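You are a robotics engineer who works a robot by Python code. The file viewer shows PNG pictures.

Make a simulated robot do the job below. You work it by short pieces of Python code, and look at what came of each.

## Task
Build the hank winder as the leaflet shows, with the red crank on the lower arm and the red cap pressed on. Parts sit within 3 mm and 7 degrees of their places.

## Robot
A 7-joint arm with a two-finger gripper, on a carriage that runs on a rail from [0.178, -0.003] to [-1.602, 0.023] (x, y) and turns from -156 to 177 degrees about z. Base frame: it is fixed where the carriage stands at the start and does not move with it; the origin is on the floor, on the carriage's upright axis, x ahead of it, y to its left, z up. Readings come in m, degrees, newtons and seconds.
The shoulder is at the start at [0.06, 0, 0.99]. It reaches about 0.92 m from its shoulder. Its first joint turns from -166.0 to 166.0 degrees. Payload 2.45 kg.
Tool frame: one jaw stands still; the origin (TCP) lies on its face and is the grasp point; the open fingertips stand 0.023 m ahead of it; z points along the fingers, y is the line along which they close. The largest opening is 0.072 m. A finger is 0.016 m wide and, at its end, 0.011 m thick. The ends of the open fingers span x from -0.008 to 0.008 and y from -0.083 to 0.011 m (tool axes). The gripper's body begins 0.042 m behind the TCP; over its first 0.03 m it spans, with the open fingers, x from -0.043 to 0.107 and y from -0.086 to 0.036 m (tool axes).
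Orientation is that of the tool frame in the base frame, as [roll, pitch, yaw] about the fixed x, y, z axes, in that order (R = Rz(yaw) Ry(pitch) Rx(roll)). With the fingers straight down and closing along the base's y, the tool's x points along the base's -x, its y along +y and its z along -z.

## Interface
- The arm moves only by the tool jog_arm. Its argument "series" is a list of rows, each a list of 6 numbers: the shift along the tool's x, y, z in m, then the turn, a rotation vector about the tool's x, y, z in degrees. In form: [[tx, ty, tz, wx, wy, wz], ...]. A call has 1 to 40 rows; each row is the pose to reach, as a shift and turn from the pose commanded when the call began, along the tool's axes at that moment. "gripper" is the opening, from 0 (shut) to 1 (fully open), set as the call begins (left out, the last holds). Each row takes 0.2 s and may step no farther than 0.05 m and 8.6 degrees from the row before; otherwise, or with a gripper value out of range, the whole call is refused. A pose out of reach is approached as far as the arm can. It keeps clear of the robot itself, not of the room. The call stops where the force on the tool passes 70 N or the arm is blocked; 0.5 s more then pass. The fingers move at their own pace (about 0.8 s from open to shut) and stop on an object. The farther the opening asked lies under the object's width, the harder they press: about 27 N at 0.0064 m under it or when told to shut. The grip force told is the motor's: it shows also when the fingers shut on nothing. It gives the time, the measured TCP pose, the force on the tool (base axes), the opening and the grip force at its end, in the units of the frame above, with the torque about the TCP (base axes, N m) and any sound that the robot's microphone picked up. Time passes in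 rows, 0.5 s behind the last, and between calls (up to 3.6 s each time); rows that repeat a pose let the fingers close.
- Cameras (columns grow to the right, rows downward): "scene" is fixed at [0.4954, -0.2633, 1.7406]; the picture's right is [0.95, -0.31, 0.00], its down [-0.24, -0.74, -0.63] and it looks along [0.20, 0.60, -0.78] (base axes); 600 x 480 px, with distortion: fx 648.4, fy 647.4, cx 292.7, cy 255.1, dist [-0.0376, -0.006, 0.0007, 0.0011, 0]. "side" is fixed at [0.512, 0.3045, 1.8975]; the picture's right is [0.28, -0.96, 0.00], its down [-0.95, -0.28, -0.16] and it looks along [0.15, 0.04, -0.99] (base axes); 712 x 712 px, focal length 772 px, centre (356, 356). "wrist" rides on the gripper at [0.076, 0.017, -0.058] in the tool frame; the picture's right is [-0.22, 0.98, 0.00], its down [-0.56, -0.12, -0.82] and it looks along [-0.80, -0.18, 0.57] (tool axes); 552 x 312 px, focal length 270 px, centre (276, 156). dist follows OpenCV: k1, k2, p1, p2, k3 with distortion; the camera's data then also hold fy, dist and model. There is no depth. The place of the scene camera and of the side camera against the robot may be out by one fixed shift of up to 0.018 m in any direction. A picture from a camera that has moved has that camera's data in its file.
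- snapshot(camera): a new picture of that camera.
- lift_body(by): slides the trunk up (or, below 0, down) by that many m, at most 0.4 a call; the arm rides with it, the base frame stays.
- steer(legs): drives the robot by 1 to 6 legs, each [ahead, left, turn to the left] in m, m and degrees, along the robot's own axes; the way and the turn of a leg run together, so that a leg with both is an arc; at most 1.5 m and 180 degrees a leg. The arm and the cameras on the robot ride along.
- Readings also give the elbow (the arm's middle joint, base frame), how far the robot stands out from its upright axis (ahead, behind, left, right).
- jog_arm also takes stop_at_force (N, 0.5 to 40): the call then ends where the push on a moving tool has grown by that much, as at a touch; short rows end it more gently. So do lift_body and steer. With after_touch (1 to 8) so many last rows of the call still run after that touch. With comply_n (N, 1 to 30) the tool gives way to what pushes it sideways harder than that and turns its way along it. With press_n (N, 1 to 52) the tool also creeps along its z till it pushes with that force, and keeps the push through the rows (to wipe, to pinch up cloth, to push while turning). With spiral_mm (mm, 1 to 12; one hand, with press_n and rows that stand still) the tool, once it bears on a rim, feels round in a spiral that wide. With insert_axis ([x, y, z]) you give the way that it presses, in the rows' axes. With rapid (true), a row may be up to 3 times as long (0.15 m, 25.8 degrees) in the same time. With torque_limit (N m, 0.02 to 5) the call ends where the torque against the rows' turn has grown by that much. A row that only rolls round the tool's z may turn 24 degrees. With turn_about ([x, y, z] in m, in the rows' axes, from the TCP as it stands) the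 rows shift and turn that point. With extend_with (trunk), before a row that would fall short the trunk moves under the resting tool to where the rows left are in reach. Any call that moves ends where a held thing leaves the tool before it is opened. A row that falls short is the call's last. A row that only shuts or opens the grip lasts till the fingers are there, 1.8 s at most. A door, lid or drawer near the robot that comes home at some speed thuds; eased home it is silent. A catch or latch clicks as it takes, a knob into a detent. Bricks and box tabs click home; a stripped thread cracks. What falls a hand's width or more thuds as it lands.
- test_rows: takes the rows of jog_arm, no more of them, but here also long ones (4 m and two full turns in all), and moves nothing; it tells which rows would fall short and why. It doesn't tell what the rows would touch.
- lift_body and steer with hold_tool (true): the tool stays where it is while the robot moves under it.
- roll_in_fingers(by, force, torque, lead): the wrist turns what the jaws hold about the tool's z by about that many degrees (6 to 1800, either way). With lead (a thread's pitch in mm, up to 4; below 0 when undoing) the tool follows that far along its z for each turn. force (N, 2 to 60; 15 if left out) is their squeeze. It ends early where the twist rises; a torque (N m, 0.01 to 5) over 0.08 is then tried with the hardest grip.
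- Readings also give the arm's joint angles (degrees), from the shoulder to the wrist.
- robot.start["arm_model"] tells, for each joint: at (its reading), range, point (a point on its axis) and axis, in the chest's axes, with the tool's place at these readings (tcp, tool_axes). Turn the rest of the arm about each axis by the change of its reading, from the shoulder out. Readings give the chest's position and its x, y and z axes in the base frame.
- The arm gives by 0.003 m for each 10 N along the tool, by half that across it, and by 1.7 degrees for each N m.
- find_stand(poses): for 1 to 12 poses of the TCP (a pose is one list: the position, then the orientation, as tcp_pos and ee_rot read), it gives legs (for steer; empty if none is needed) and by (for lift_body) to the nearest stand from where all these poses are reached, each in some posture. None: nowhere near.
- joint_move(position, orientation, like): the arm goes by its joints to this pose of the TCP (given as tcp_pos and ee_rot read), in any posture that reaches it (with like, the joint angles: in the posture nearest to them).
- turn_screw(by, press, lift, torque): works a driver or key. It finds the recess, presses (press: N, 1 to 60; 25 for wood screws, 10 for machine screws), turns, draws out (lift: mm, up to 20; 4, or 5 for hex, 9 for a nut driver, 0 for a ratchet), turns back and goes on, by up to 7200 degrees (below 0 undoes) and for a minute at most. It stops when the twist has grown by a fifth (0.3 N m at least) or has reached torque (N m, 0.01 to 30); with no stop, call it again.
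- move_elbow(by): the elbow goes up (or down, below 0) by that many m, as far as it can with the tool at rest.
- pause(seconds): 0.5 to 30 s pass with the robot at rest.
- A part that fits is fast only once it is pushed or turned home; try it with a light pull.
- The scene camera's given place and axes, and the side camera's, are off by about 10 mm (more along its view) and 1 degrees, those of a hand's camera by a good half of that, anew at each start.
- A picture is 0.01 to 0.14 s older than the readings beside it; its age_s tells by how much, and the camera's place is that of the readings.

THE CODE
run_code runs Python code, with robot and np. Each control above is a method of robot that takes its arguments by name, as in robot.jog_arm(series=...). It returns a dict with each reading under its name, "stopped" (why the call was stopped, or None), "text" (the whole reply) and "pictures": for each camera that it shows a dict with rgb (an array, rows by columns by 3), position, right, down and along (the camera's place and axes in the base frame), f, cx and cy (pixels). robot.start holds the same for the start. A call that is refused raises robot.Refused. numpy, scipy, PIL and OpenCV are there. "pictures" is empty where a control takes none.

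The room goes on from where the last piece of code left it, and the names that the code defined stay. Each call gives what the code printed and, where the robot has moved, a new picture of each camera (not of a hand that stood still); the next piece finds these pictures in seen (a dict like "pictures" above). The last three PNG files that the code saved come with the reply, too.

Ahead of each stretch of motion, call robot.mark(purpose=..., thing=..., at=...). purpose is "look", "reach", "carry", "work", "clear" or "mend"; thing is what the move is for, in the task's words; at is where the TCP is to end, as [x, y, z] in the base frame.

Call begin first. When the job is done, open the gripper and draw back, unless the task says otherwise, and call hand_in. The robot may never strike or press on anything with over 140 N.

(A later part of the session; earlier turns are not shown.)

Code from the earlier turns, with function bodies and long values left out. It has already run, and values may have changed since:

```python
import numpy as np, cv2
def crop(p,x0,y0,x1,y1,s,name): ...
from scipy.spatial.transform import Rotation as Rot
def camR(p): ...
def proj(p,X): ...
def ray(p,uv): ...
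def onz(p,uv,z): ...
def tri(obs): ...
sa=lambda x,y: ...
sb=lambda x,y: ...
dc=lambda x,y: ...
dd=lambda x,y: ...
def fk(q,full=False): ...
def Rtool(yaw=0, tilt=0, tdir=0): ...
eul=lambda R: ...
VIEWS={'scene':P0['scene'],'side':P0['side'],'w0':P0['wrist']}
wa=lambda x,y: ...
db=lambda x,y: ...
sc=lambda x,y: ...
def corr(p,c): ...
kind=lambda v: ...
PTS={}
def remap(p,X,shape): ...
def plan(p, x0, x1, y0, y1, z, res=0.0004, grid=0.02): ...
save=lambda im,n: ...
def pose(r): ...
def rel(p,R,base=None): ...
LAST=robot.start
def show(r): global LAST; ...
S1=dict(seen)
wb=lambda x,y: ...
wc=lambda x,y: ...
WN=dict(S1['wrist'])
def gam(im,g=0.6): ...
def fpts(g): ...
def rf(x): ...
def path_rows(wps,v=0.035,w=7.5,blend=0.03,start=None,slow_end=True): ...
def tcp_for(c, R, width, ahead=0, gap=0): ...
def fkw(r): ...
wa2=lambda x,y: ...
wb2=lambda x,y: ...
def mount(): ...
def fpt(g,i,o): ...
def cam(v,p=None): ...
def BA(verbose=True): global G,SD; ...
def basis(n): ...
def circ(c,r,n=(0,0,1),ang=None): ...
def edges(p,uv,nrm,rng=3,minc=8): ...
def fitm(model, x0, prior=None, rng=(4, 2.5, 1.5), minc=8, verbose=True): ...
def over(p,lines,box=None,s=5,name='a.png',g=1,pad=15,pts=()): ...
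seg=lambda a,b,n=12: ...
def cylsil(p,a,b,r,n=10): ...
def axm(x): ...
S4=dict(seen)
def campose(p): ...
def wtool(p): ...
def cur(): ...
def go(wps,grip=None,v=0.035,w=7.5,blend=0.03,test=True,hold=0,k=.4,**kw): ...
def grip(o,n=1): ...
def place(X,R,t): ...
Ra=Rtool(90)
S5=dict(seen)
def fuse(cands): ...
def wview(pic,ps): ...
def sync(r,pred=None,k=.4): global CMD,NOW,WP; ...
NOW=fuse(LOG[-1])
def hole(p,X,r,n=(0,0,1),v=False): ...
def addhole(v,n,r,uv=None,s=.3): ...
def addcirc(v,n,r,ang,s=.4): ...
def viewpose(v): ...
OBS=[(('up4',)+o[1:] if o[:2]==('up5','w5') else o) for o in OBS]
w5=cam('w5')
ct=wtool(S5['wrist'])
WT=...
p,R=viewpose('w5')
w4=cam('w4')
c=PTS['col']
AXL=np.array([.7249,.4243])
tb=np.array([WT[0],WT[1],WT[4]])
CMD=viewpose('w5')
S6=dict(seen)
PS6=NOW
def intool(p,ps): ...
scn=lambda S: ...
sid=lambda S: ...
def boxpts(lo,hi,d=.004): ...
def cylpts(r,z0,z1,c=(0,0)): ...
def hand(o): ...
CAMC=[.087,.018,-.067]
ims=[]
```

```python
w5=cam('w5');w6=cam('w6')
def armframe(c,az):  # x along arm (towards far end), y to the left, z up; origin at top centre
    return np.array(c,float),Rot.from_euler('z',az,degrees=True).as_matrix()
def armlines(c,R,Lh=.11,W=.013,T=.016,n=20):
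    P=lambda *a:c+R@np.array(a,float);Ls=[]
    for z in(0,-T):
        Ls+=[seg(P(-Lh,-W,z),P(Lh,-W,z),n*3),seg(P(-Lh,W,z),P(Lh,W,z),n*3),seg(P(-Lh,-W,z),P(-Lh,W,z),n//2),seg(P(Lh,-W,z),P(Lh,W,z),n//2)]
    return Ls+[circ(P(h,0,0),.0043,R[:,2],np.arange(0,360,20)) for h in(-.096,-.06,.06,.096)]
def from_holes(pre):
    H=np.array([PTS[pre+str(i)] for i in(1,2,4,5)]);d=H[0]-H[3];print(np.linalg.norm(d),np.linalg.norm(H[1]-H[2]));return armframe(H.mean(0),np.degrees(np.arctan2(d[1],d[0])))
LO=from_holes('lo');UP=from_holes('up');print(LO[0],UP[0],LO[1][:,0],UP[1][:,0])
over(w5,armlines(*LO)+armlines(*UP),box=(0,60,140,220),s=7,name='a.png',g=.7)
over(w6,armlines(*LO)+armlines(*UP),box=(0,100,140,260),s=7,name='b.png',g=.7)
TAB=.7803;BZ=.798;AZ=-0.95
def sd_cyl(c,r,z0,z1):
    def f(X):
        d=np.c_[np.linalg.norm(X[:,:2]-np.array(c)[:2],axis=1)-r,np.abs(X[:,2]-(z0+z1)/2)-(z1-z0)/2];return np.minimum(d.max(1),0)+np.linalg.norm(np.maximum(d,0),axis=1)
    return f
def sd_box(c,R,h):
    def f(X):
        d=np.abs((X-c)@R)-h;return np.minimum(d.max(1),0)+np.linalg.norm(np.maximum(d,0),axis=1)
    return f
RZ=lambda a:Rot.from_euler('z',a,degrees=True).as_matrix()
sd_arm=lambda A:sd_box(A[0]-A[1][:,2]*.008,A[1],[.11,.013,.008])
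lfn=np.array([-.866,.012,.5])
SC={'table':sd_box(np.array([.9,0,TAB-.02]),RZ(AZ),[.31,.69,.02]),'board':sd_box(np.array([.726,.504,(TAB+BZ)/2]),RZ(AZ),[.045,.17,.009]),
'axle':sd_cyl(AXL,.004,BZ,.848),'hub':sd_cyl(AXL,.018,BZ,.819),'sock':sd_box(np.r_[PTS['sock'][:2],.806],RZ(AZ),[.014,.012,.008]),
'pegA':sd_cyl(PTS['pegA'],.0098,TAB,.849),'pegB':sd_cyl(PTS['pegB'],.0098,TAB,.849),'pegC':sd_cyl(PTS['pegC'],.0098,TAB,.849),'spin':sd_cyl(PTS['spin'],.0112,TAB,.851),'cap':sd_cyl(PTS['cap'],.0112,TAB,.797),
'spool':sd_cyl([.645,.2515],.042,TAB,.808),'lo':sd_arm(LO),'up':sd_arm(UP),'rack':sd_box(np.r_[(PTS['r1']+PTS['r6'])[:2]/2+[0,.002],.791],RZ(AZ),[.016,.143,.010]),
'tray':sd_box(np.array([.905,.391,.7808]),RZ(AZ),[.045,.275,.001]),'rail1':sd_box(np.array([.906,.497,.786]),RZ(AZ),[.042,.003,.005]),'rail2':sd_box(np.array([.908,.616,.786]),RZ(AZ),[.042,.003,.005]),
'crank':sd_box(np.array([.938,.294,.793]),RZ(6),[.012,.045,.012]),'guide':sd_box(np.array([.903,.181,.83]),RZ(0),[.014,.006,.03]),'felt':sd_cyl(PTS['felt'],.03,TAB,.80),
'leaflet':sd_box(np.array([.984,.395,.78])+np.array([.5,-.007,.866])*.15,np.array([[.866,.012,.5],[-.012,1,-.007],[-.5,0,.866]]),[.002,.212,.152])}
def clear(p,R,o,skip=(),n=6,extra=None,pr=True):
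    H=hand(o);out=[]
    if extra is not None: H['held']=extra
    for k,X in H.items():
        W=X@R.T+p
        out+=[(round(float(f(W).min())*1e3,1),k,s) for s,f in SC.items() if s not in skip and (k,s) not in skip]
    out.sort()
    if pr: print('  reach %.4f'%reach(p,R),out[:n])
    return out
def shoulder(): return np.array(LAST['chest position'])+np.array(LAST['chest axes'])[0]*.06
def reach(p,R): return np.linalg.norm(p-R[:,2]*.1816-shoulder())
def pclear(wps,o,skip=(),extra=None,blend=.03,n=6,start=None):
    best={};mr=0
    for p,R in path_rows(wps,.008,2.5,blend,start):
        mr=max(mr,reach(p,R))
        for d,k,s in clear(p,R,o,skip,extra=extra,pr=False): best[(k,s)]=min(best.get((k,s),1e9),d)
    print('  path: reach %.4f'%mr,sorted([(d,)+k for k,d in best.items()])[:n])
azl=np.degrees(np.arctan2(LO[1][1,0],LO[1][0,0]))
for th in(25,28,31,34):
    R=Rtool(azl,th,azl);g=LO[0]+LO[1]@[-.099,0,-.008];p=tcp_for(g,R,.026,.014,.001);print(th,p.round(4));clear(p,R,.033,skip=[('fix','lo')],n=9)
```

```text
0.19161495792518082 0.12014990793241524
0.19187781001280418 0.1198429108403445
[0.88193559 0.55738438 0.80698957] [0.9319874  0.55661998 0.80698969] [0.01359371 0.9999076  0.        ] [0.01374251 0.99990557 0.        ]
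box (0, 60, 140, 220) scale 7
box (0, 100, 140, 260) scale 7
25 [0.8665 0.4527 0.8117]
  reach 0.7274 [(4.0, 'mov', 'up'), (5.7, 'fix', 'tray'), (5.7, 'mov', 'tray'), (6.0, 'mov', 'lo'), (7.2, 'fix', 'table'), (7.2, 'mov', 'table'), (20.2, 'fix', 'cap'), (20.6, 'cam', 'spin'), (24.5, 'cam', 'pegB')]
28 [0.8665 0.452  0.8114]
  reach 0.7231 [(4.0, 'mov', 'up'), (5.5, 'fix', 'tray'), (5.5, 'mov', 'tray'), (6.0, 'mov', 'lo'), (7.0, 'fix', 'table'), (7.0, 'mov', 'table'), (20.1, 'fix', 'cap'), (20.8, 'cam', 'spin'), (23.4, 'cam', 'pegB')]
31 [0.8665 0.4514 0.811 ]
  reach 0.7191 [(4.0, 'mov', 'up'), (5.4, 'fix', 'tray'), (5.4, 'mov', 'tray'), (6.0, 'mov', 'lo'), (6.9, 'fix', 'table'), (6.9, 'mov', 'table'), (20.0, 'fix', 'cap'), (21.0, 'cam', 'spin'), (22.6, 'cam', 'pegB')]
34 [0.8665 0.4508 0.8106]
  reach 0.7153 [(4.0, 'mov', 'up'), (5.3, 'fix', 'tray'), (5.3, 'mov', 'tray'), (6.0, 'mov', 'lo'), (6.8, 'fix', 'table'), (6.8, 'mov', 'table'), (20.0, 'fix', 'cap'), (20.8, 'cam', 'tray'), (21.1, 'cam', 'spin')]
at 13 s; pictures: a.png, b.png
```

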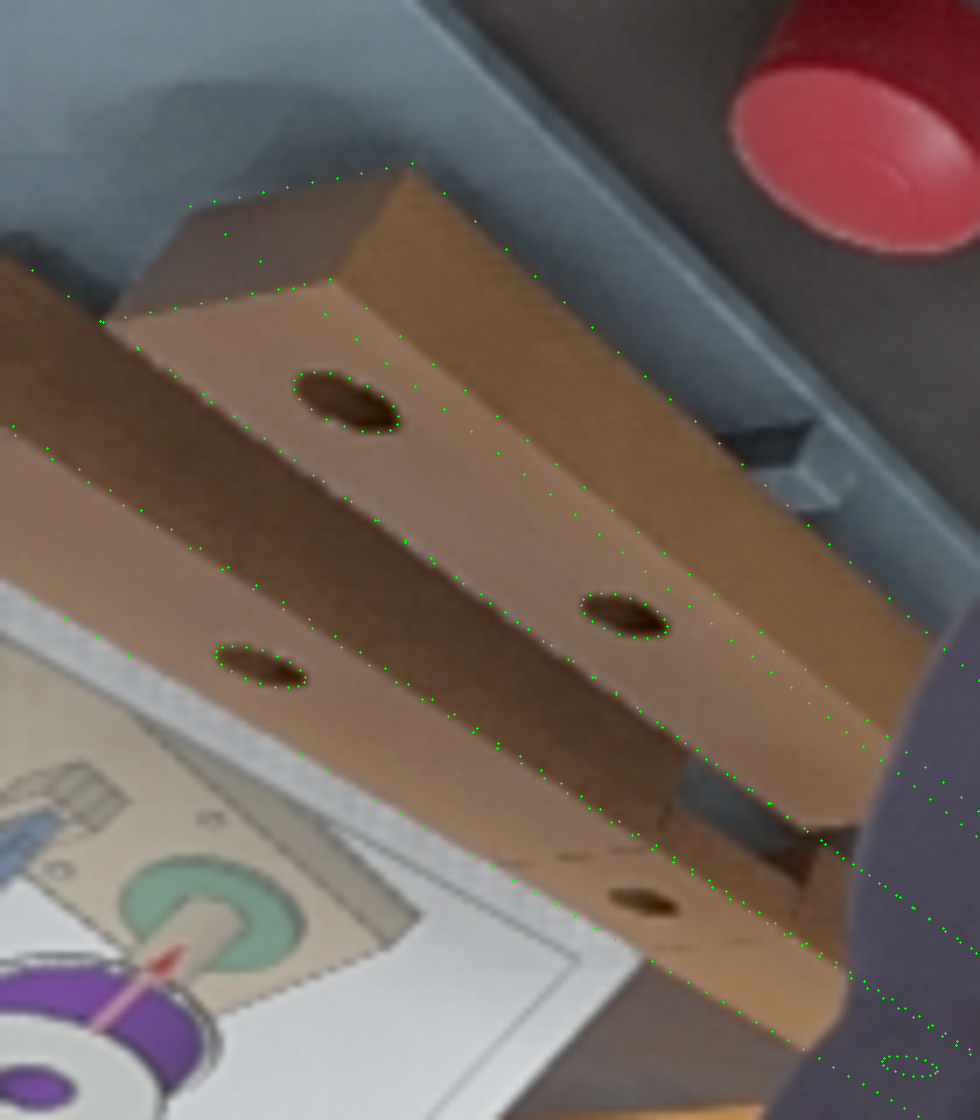

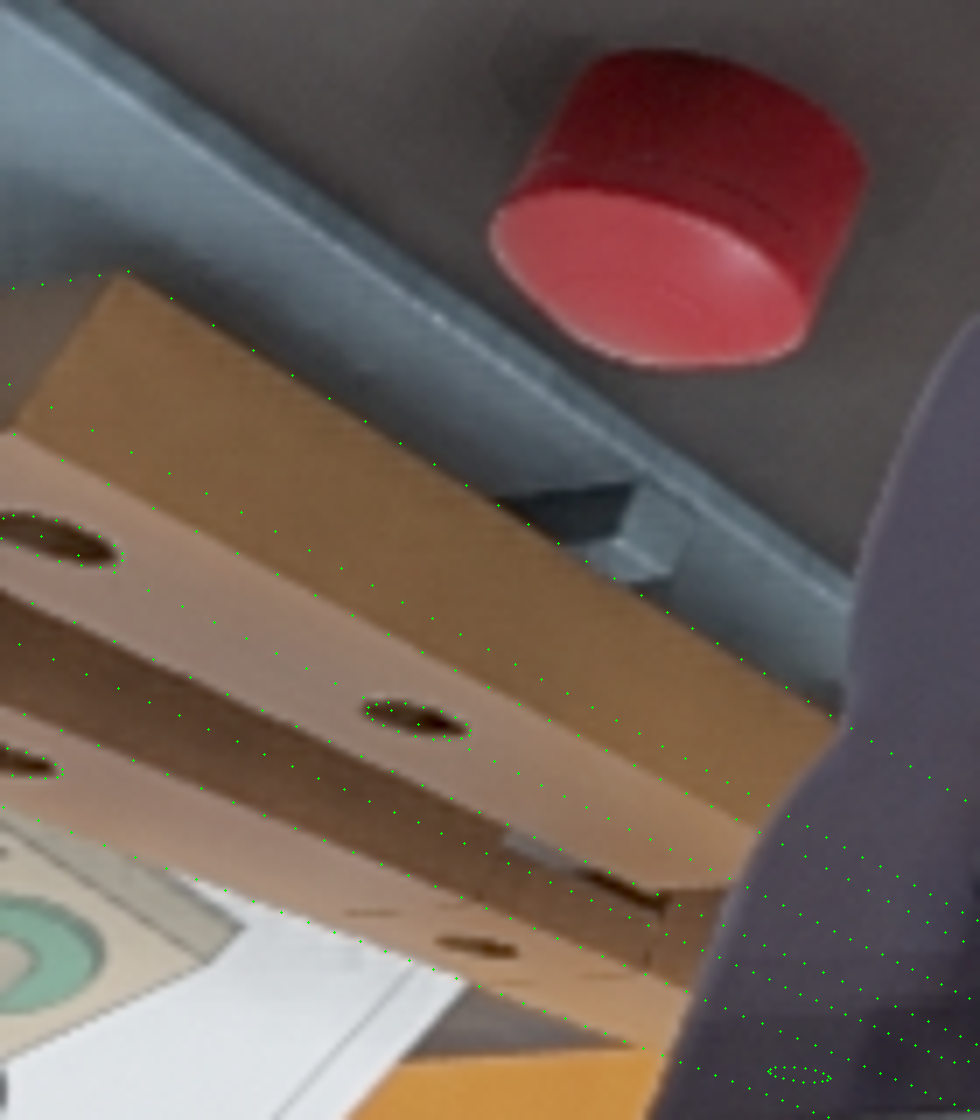

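```python
RL=Rtool(azl,31,azl);gL=LO[0]+LO[1]@[-.099,0,-.008];pL=tcp_for(gL,RL,.026,.014,.002)
p0=CMD[0]
wps=[(p0+[-.003,0,.006],Ra),(p0+[-.003,0,.075],Ra),(pL+[0,0,.095],RL),(pL+[0,0,.032],RL)]
pclear(wps,.042,blend=[.004,.04,.035],skip=['hub'])
print(robot.test_rows(series=[rel(*w) for w in wps]+[rel(pL,RL)])['text'])
robot.mark(purpose='clear',thing='white spacer',at=list(wps[1][0]))
grip(.042)
robot.mark(purpose='reach',thing='lower arm',at=list(pL))
r=go(wps,blend=[.004,.04,.035])
```

```text
path: reach 0.7190 [(12.2, 'mov', 'up'), (12.3, 'fix', 'lo'), (13.6, 'fix', 'board'), (13.6, 'mov', 'board'), (14.4, 'fix', 'axle'), (18.5, 'mov', 'axle')]
every row is in reach
{'t': 13.9, 'stopped': None, 'tcp_pos': [0.7086, 0.4262, 0.8316], 'ee_rot': [179.9, 0.2, -89.9], 'force': [0.1, 0.4, -0.2], 'ft_torque': [-0.01, 0.04, 0.02], 'opening': 0.0415, 'grip_force': 0.0, 'joint angles': [-9.3, 55.0, -9.8, 76.0, -4.8, 58.3, -73.9]}
  > mean force: [-1.13, 0.44, 0.19]
  > joints allow a turn about the tool's z of: [330.0, -130.0]
  now [0.7084 0.4261 0.8322] err mm [-0.1  0.2  1.9] deg [0.07 0.09 0.07] spread [2.6 1.2 1.5]
{'t': 16.3, 'stopped': None, 'tcp_pos': [0.8639, 0.4537, 0.8442], 'ee_rot': [-180.0, 31.0, -90.4], 'force': [-0.4, 0.9, 0.6], 'ft_torque': [-0.01, -0.02, 0.01], 'opening': 0.0415, 'grip_force': 0.1, 'joint angles': [10.0, 73.5, 7.0, 36.2, 6.0, 68.1, -92.8]}
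  > joints allow a turn about the tool's z of: [280.0, -90.0]
  now [0.8648 0.4526 0.844 ] err mm [-0.9  2.2  1.1] deg [ 0.1 -0.   0.3] spread [0.9 2.3 0.3]
at 16 s; pictures: scene, wrist, side
```

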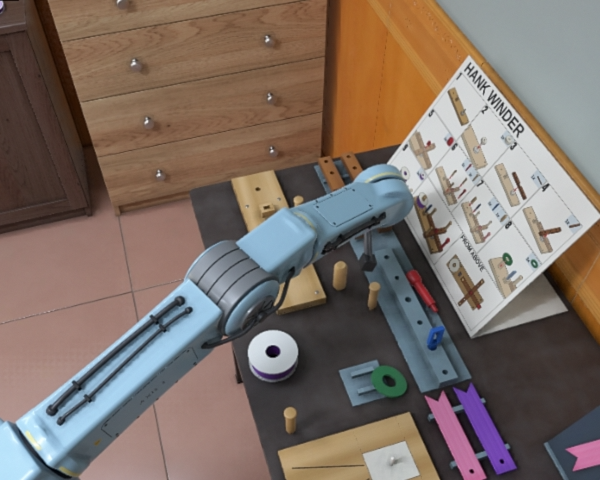

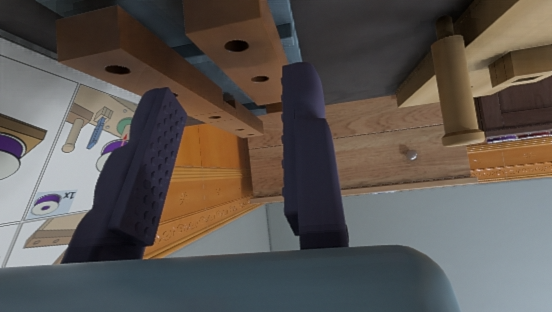

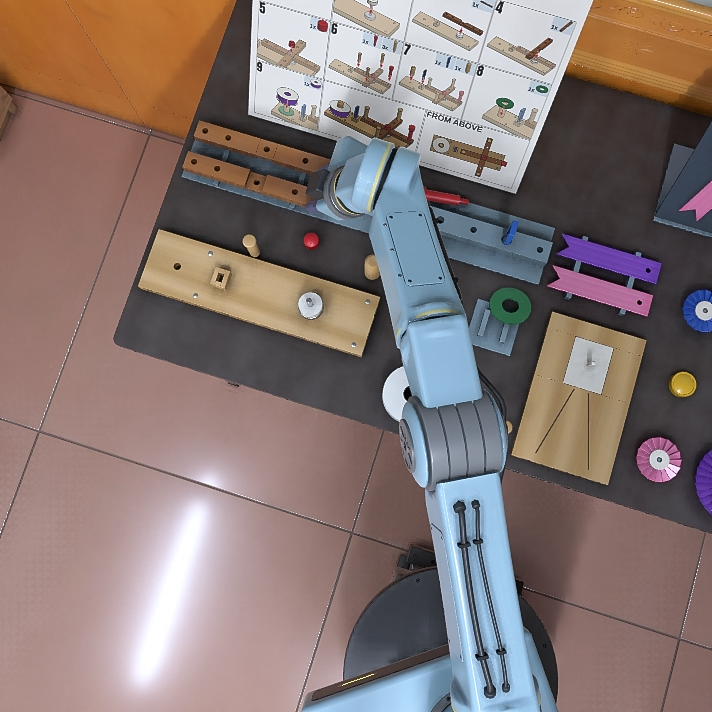

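```python
S7=dict(seen);VIEWS['w7']=wview(S7['wrist'],NOW);w7=cam('w7')
for n,uv in[('lo5',(236,45.5)),('lo4',(260,79)),('up5',(118,70)),('up4',(179,90))][:3]: addhole('w7',n,.0043,uv)
over(w7,armlines(*LO)+armlines(*UP),box=(40,0,330,150),s=5,name='a.png',g=.7)
```

```text
w7 lo5 [236.7  46.3] [0.2 2.9] r 4.5
w7 lo4 [260.   79.2] [0.4 2.4] r 4.4
w7 up5 [117.9  70.2] [-0.7  2.8] r 4.5
box (40, 0, 330, 150) scale 5
at 16 s; pictures: a.png
```

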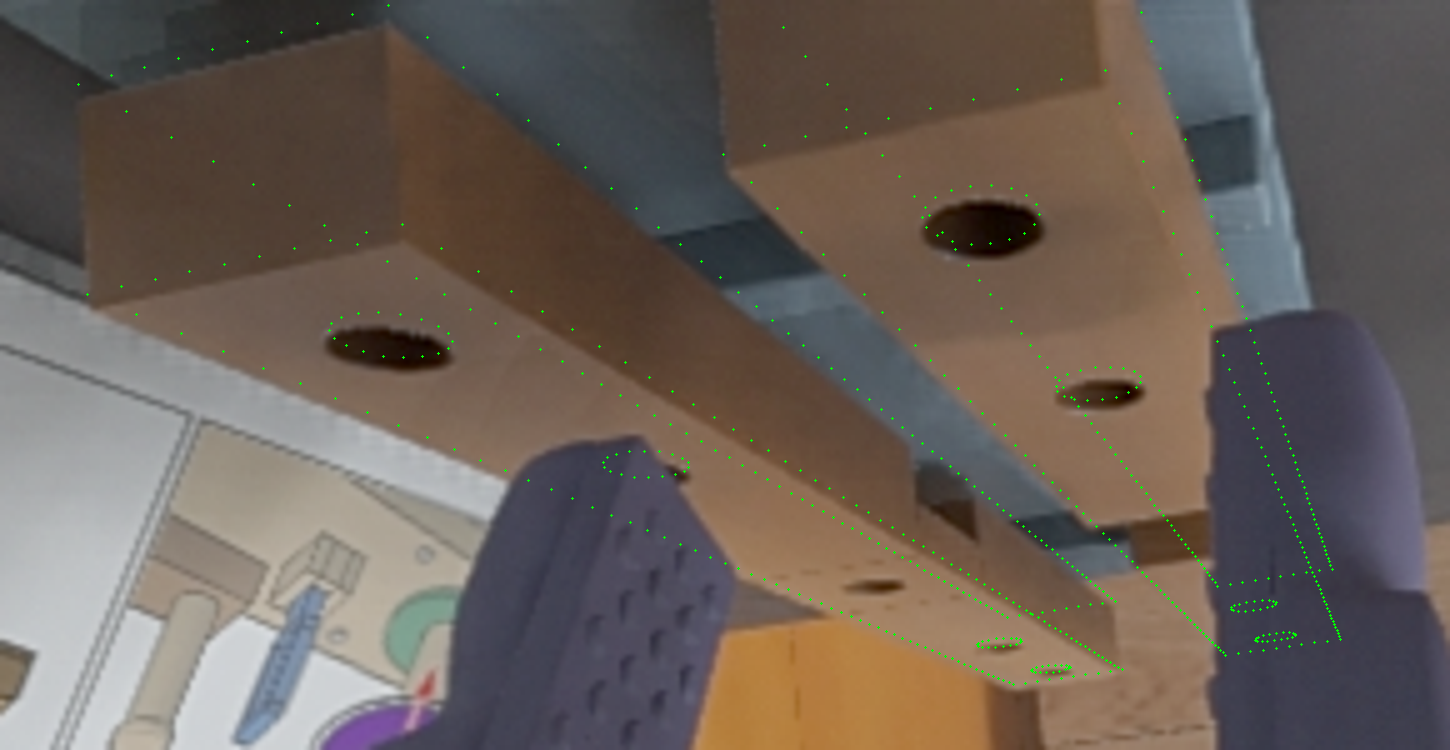

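```python
addhole('w7','up3',.0043,(875/5+40,586/5));addhole('w7','up2',.0043,(997/5+40,651/5),.5)
BA();LO=from_holes('lo');UP=from_holes('up');print(LO[0],UP[0]);SC['lo']=sd_arm(LO);SC['up']=sd_arm(UP)
CMD=viewpose('w7');print(CMD[0])
azl=np.degrees(np.arctan2(LO[1][1,0],LO[1][0,0]));RL=Rtool(azl,31,azl);gL=LO[0]+LO[1]@[-.099,0,-.008];pL=tcp_for(gL,RL,.026,.014,.0003);print(pL)
wps=[(pL+[-.0017,0,.022],RL),(pL+[-.0017,0,.004],RL),(pL,RL)]
pclear(wps,.033,blend=.003)
r=go(wps,grip=.033,v=.012,blend=.003,stop_at_force=6)
if r['stopped'] is None: grip(.015)
```

```text
w7 up3 [214.8 117.5] [-0.   1.5] r 4.6
w7 up2 [239.7 129.7] [-0.1  1.1] r 4.6
scene rms 0.21 [] 
side rms 0.2 [] 
w0 rms 0.24 [] [-0.   -0.05 -0.04 -0.01  0.   -0.  ]
w1 rms 0.21 [] [-0.1   0.02  0.08  0.02  0.06  0.03]
w2 rms 0.2 [] [-0.04 -0.16 -0.12 -0.02 -0.03  0.01]
w5 rms 0.53 [('lf2', [0.7, -2.0])] [-0.15  0.09  0.02 -0.01  0.02 -0.01]
w4 rms 0.49 [] [ 0.08  0.34 -0.1   0.04 -0.01 -0.  ]
w7 rms 0.04 [] [ 0.08 -0.29  0.02 -0.03 -0.01 -0.01]
fingers [[0.5, -0.1], [0.5, 0.1], [-0.1, -0.6], [0.1, 0.1], [-0.1, 0.2], [0.1, 0.9], [-0.1, -0.3], [-0.3, 0.2], [0.3, -0.9], [-0.3, 0.5]] [  7.8   7.6   1.  -31.3  23. ]
scene [19.3  5.4 -4.4] [ 0.17  0.27 -0.02] sd [2.9 2.7 1.5] [0.13 0.14 0.12]
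side [14.7 -6.5 12.6] [0.8  0.27 0.17] sd [3.5 4.5 1.5] [0.23 0.18 0.08]
w [-1.1  4.7  9.5] [-0.03  0.09  0.14] sd [0.3 0.5 0.6] [0.08 0.07 0.07]
0.19146290505517072 0.12013545749129732
0.19186049357874163 0.11973729277969121
[0.88166273 0.5567968  0.80809359] [0.93179894 0.55599685 0.80807309]
[0.8646132  0.45260601 0.84365964]
[0.86680354 0.45079316 0.81209393]
  path: reach 0.7187 [(0.3, 'fix', 'lo'), (3.6, 'mov', 'up'), (5.0, 'mov', 'lo'), (6.5, 'fix', 'tray'), (6.5, 'mov', 'tray'), (8.0, 'fix', 'table')]
{'t': 18.0, 'stopped': None, 'tcp_pos': [0.8681, 0.4504, 0.8138], 'ee_rot': [-179.7, 31.0, -90.7], 'force': [-0.3, 0.0, 0.0], 'ft_torque': [-0.02, 0.0, 0.01], 'opening': 0.0329, 'grip_force': 0.2, 'joint angles': [10.4, 76.1, 7.4, 35.7, 6.7, 65.6, -93.1]}
  > joints allow a turn about the tool's z of: [280.0, -90.0]
  now [0.8675 0.4502 0.8136] err mm [ 1.2 -0.8  1.7] deg [ 0.02 -0.26 -0.03] spread [1.5 1.8 1. ]
{'t': 18.9, 'stopped': None, 'tcp_pos': [0.8681, 0.4503, 0.8139], 'ee_rot': [-179.6, 31.0, -90.6], 'force': [0.2, -0.2, -0.1], 'ft_torque': [0.0, 0.02, 0.01], 'opening': 0.0258, 'grip_force': 26.9, 'joint angles': [10.4, 76.1, 7.5, 35.7, 6.7, 65.5, -93.1]}
  > mean force: [0.08, 0.03, 0.03]
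  > joints allow a turn about the tool's z of: [280.0, -90.0]
  now [0.8677 0.4503 0.8136] err mm [ 0.7 -0.2  1.1] deg [ 0.04 -0.21  0.  ] spread [1.3 1.9 1.2]
at 19 s; pictures: scene, wrist, side
```

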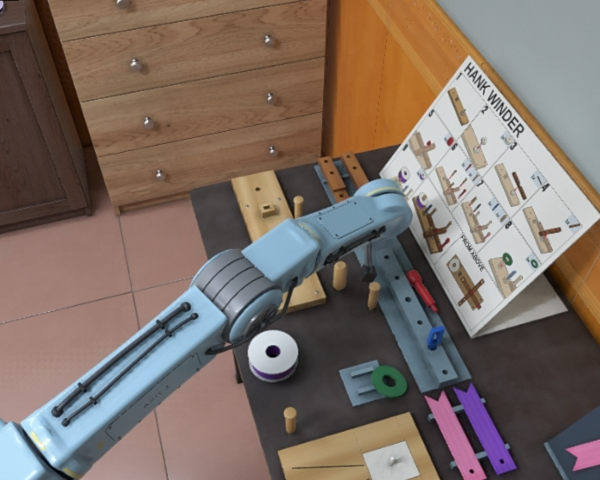

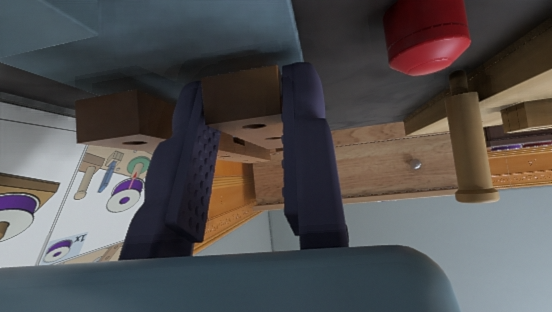

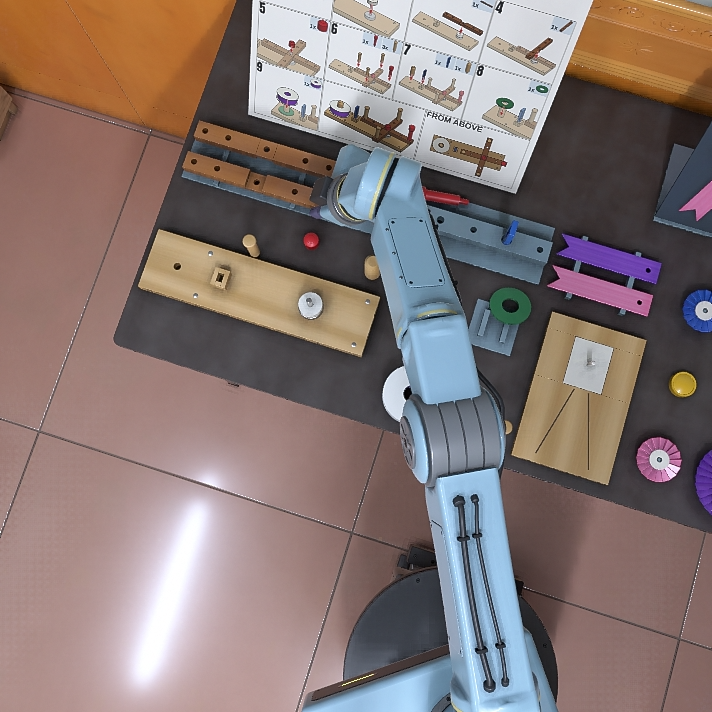

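```python
S8=dict(seen);PS8=NOW;VIEWS['w8']=wview(S8['wrist'],NOW)
def fitarm(cs,A,holes=(-.096,-.06,.06,.096),free=6,prior=None,ctr=None,rng=(2.5,1.5,1.2)):
    def fr(x): return A[0]+x[:3],Rot.from_rotvec(x[3:6]*10).as_matrix()@A[1]
    def m(x):
        c,R=fr(x);out=[]
        for p,hs in cs:
            for h in hs:
                if isinstance(h,tuple): out.append((p,seg(c+R@np.array(h[0]),c+R@np.array(h[1]),h[2])))
                else: out.append((p,circ(c+R@[h,0,ctr if (h==0 and ctr) else 0],.0044,R[:,2],np.arange(0,360,20))))
        return out
    x=fitm(m,np.zeros(6),prior=prior or [.003,.003,.003,.002,.003,.003],rng=rng,minc=5);return fr(x)
A=fitarm([(sid(S8),[.096,.06,-.06,0]),(scn(S8),[.096,.06]),(cam('w8'),[-.096,((-.11,-.01,0),(-.11,.01,0),12),((-.11,-.008,-.016),(-.11,.01,-.016),12)])],LO,ctr=-.008,prior=[.003,.003,.001,.0005,.0005,.003])
print(A[0],eul(A[1]));AT=(PS8[1].T@(A[0]-PS8[0]),PS8[1].T@A[1]);print(AT[0],eul(AT[1]))
CMD=NOW
robot.mark(purpose='carry',thing='lower arm',at=[.710,.318,.840])
r=go([(CMD[0]+[0,0,.04],RL),(CMD[0]+[-.004,-.004,.085],RL)],v=.025)
```

```text
fit [ 0.0002 -0.0001 -0.0001 -0.0006  0.0004 -0.    ] n [18, 18, 18, 16, 18, 18, 18, 12, 11] med 0.37
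[0.88190479 0.55671633 0.80802271] [0.19930728313843737, 0.3244189172809842, 89.13095726379336]
[-0.08842728 -0.0126166   0.0597875 ] [-179.5484240453085, -31.366841147087257, -179.98339614776683]
{'t': 20.4, 'stopped': None, 'tcp_pos': [0.8628, 0.4458, 0.8971], 'ee_rot': [179.9, 31.0, -90.9], 'force': [-0.5, -0.2, -0.3], 'ft_torque': [-0.04, 0.0, -0.04], 'opening': 0.0255, 'grip_force': 26.9, 'joint angles': [10.5, 68.3, 6.7, 38.1, 4.3, 71.9, -92.1]}
  > joints allow a turn about the tool's z of: [280.0, -90.0]
  now [0.8629 0.4457 0.8977] err mm [-1.  -0.9 -1.4] deg [ 0.01  0.17 -0.01] spread [0.8 0.9 1.3]
at 20 s; pictures: scene, wrist, side
```

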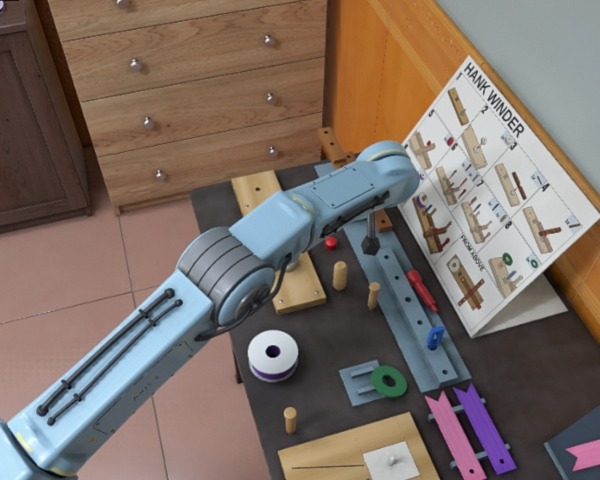

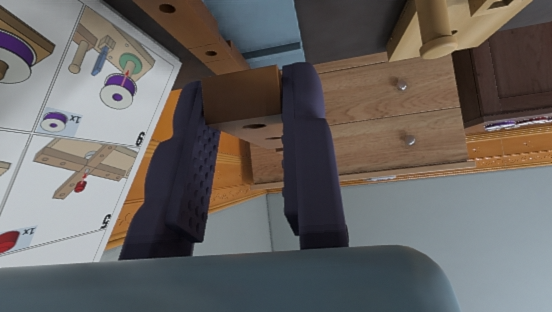

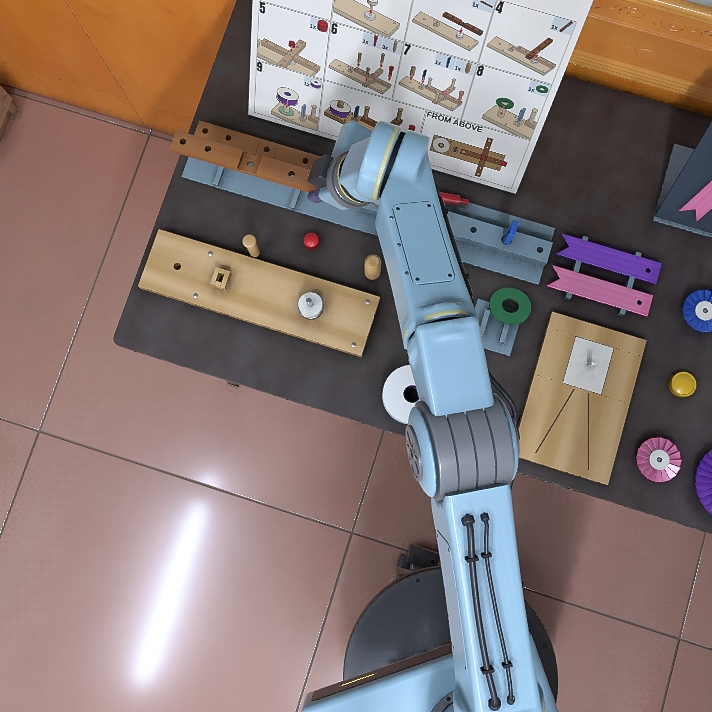

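```python
S9=dict(seen);PS9=NOW
comp=lambda P,A:(P[0]+P[1]@A[0],P[1]@A[1])
inv=lambda P:(-P[1].T@P[0],P[1].T)
i1=over(wtool(S8['wrist']),armlines(*AT),box=(190,55,300,165),s=7,name=None,g=.6);i2=over(wtool(S9['wrist']),armlines(*AT),box=(190,55,300,165),s=7,name=None,g=.6);save(np.hstack([i1,i2]),'a.png')
over(sid(S9),armlines(*comp(PS9,AT)),s=7,name='b.png')
BAZ=np.degrees(np.arctan2(*(PTS['bhole']-PTS['col'])[[1,0]]));print(BAZ)
armpts=lambda A:boxpts([-.11,-.013,-.016],[.11,.013,0],.005)@A[1].T+A[0]
def armtarget(ztop,az,AT,xy=None): return comp(armframe([*(AXL if xy is None else xy),ztop],az),inv(AT))
ph,Rh=armtarget(.874,BAZ,AT);print(ph,eul(Rh))
wps=[(ph+[.03,.025,.02],Rh),(ph,Rh)]
pclear(wps,.026,extra=armpts(AT));clear(*armtarget(.835,BAZ,AT),.026);
```

```text
box (190, 55, 300, 165) scale 7
box (190, 55, 300, 165) scale 7
box (155, 114, 345, 212) scale 7
89.15067799645638
[0.71069071 0.31787166 0.87892062] [-179.46101411298932, 31.365601608105102, -90.55459768846727]
  path: reach 0.7111 [(10.0, 'held', 'axle'), (23.7, 'mov', 'spin'), (25.4, 'held', 'pegA'), (26.7, 'held', 'spin'), (32.6, 'fix', 'spin'), (39.0, 'held', 'hub')]
  reach 0.5197 [(21.1, 'fix', 'board'), (21.3, 'mov', 'board'), (31.3, 'cam', 'spool'), (35.7, 'fix', 'table'), (36.0, 'mov', 'table'), (42.2, 'block', 'pegB')]
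at 20 s; pictures: a.png, b.png
```

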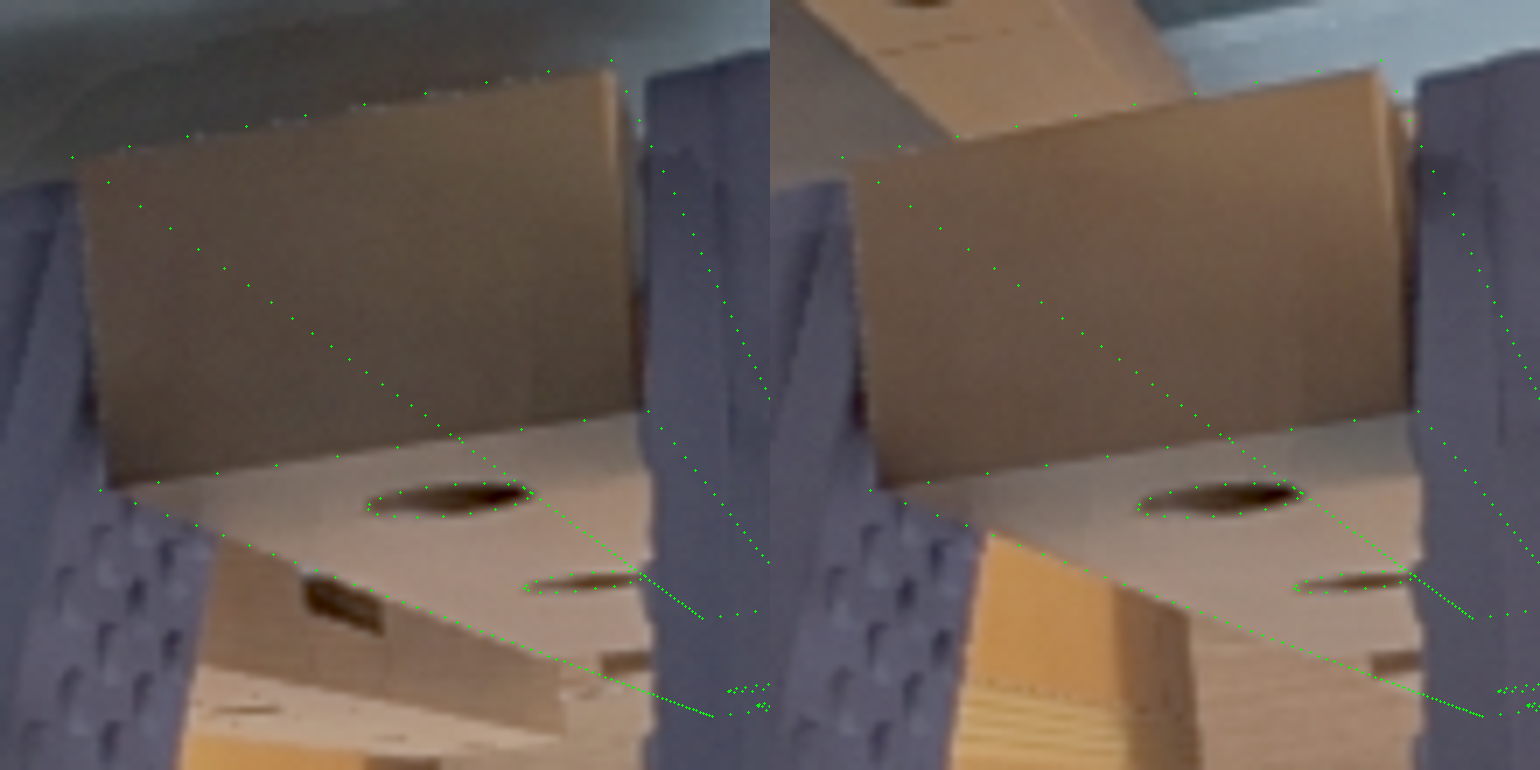

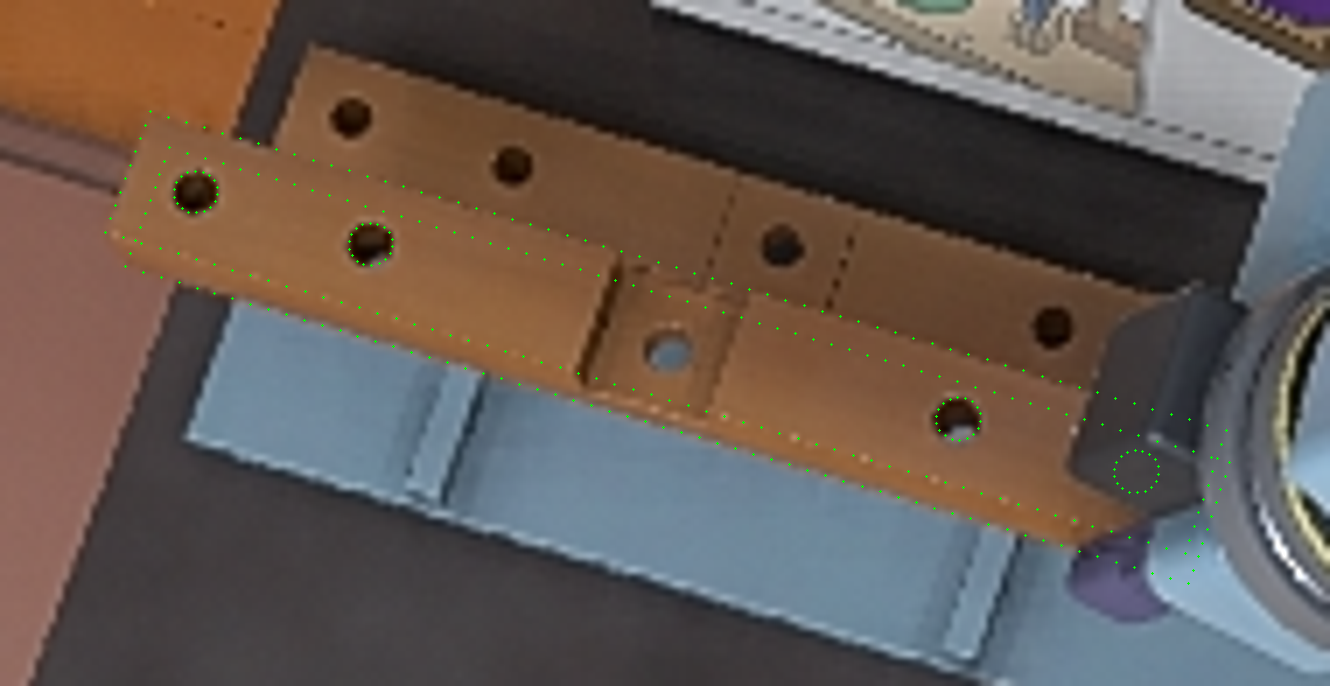

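```python
w6=cam('w6')
x=fitm(lambda x:[(w6,circ([x[0],x[1],x[2]],x[3],ang=np.arange(0,181,10)))]+[(w6,l) for l in cylsil(w6,[x[0],x[1],.828],[x[0],x[1],.844],.004)],[*AXL,.849,.0035],prior=[.0005,.0003,.01,.0005],rng=(6,3,1.5));AXTOP=x[2]
over(w6,[circ(x[:3],x[3])],box=(200,130,270,190),s=12,name='a.png',g=.7)
ph,Rh=armtarget(AXTOP+.016+.007,BAZ,AT)
r=go([(ph+[.03,.025,.022],Rh),(ph,Rh)])
```

```text
fit [0.7247 0.4247 0.8515 0.0018] n [3, 9, 10] med 0.3
box (200, 130, 270, 190) scale 12
{'t': 22.2, 'stopped': None, 'tcp_pos': [0.7106, 0.3174, 0.8786], 'ee_rot': [-179.5, 31.5, -90.9], 'force': [-0.6, -0.1, -1.1], 'ft_torque': [-0.06, 0.01, -0.02], 'opening': 0.0255, 'grip_force': 27.0, 'joint angles': [27.4, 42.9, 19.8, 102.4, 26.5, 32.3, -105.9]}
  > joints allow a turn about the tool's z of: [330.0, -140.0]
  now [0.7106 0.3171 0.8793] err mm [-0.2 -1.  -0.3] deg [ 0.17  0.04 -0.31] spread [1.  0.9 1.5]
at 22 s; pictures: scene, wrist, side, a.png
```

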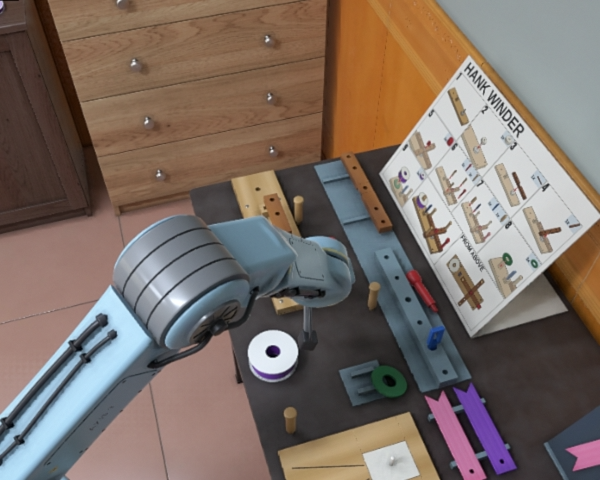

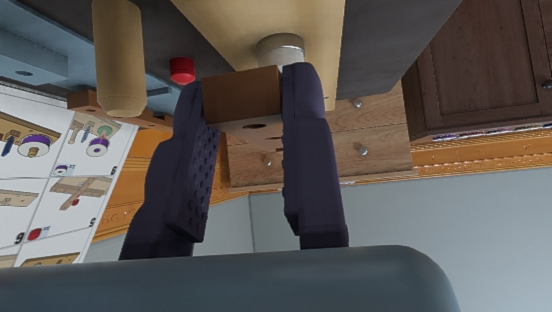

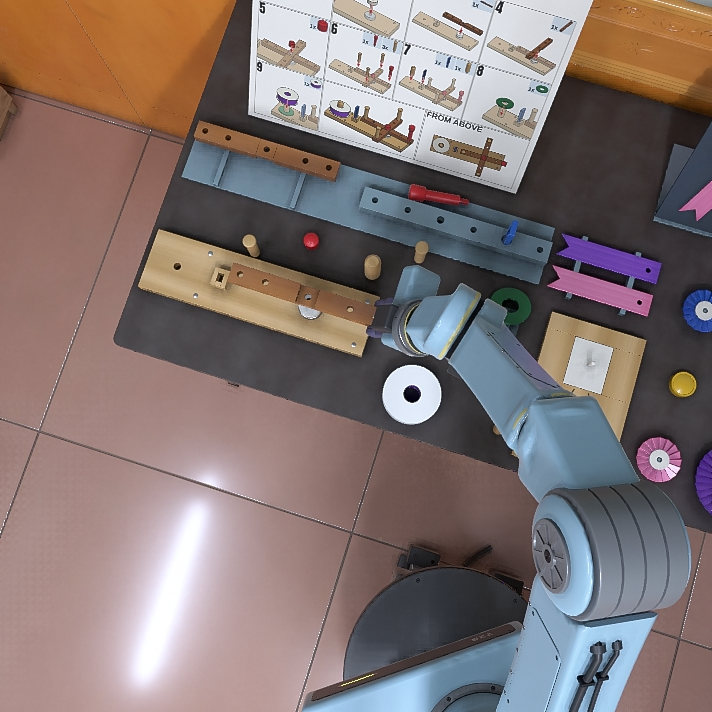

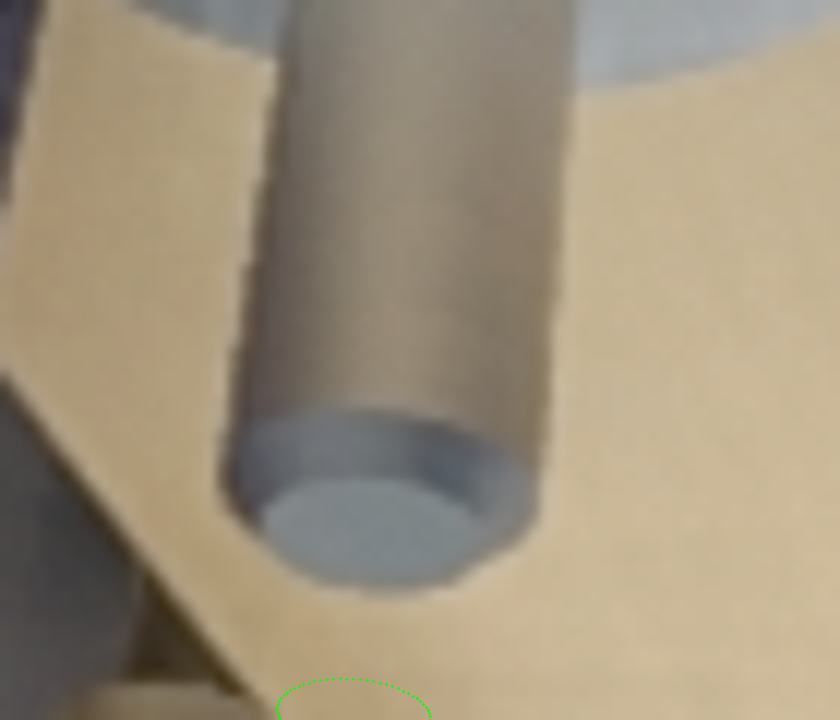

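```python
S10=dict(seen);PS10=NOW;VIEWS['w10']=wview(S10['wrist'],NOW)
d=ray(w6,(231,174.5));t=((AXL-w6['position'][:2])@d[:2])/(d[:2]@d[:2]);X=w6['position']+t*d;print('axle top',X);AXTOP=X[2]
A0=comp(PS10,AT);print('predicted',A0[0],eul(A0[1]))
A=fitarm([(sid(S10),[.096,.06,-.06]),(scn(S10),[.096,.06])],A0,prior=[.003,.003,.0006,.0003,.0005,.002]);print(A[0],eul(A[1]))
over(sid(S10),armlines(*A)+[circ([*AXL,.819],.017)],s=8,name='a.png')
s7=sid(S7);x=fitm(lambda x:[(s7,circ([x[0],x[1],.819],.017,ang=np.arange(-110,111,5)))],AXL)
w10=cam('w10');x=fitm(lambda x:[(w10,l) for l in cylsil(w10,[x[0],x[1],.799],[x[0],x[1],.806],.018)]+[(w10,circ([x[0],x[1],.798],.018,ang=np.arange(200,341,5)))],AXL)
over(w10,[circ([*AXL,.798],.018),circ([*AXL,.807],.018),circ([*AXL,.819],.017)],s=12,name='b.png',g=.8)
```

```text
axle top [0.72467104 0.42439923 0.84668475]
predicted [0.72518816 0.42347397 0.87457795] [0.031934680714455405, -0.12336452963294914, 88.92052732536969]
fit [ 0.0002  0.0013  0.0001 -0.      0.0001 -0.0003] n [18, 17, 13, 18, 18] med 0.47
[0.72542345 0.42478624 0.87465403] [0.06276763978182662, -0.1050672072559517, 88.76453010106468]
box (211, 247, 403, 346) scale 8
fit [0.7256 0.4247] n [45] med 0.24
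fit [0.7247 0.4245] n [0, 8, 29] med 0.16
box (240, 17, 320, 96) scale 12
at 22 s; pictures: a.png, b.png
```

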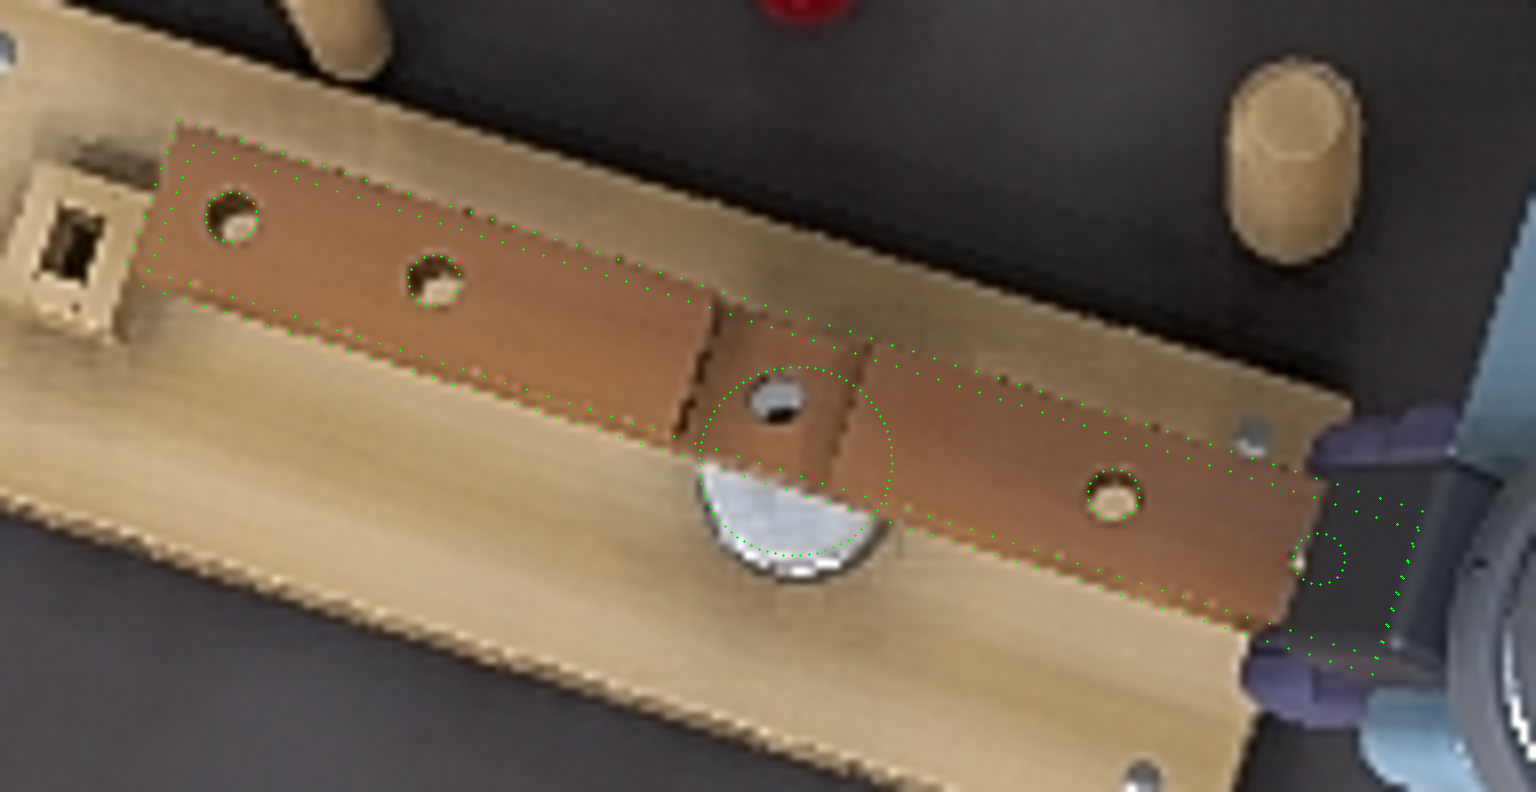

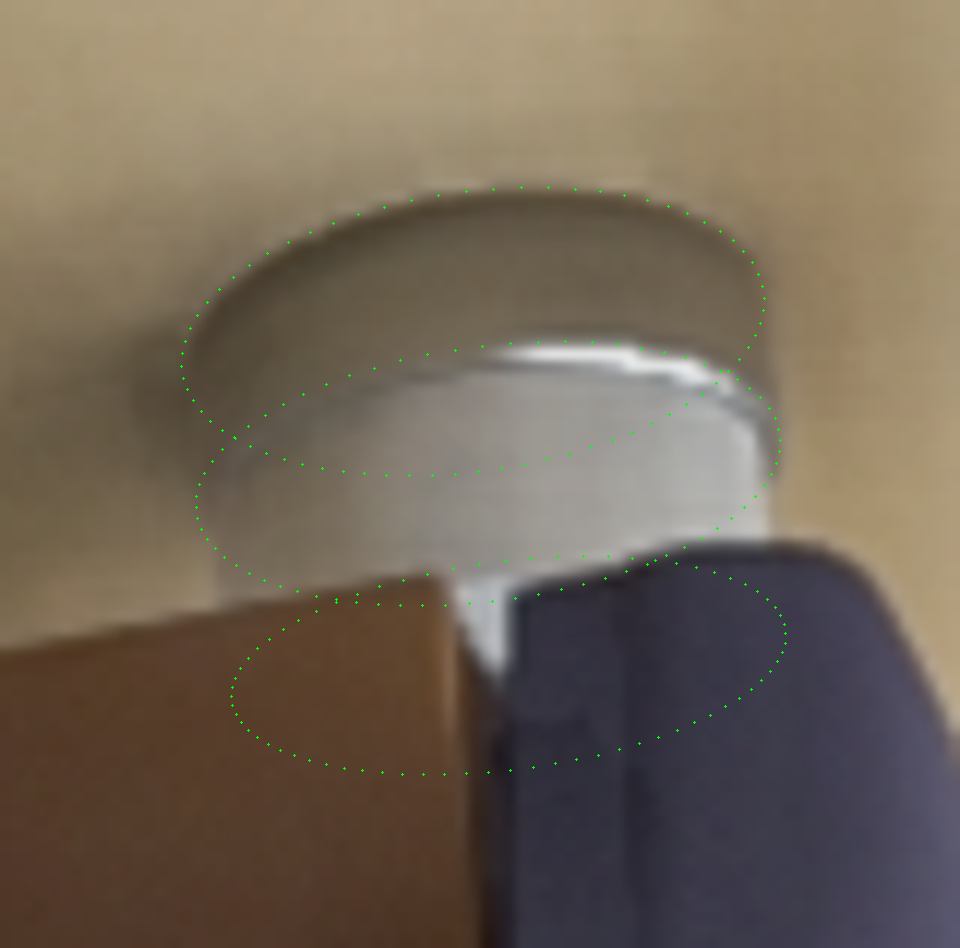

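```python
CMD=NOW;p0,R0=CMD
r=go([(p0+[-.0003,-.0002,-.006],R0),(p0+[-.0003,-.0002,-.0405],R0)],v=.005,blend=.002,stop_at_force=2.5)
print(comp(NOW,AT)[0])
```

```text
{'t': 23.8, 'stopped': "stopped in row 5: the force on the tool changed by as much as was asked; the commanded pose now lies on the row's line, as far along as the tool got", 'tcp_pos': [0.7108, 0.3179, 0.8632], 'ee_rot': [-179.7, 31.4, -90.9], 'force': [-0.6, -0.3, -1.3], 'ft_torque': [-0.08, 0.02, 0.03], 'opening': 0.0255, 'grip_force': 26.8, 'joint angles': [27.5, 44.6, 20.0, 102.5, 27.8, 30.8, -107.2]}
  > joints allow a turn about the tool's z of: [330.0, -140.0]
  > stopped in row 5: the force on the tool changed by as much as was asked; the commanded pose now lies on the row's line, as far along as the tool got
  now [0.71   0.3177 0.8638] to target mm [-0.2  0.8 25. ]
[0.72457851 0.42407203 0.85904884]
at 24 s; pictures: scene, wrist, side
```

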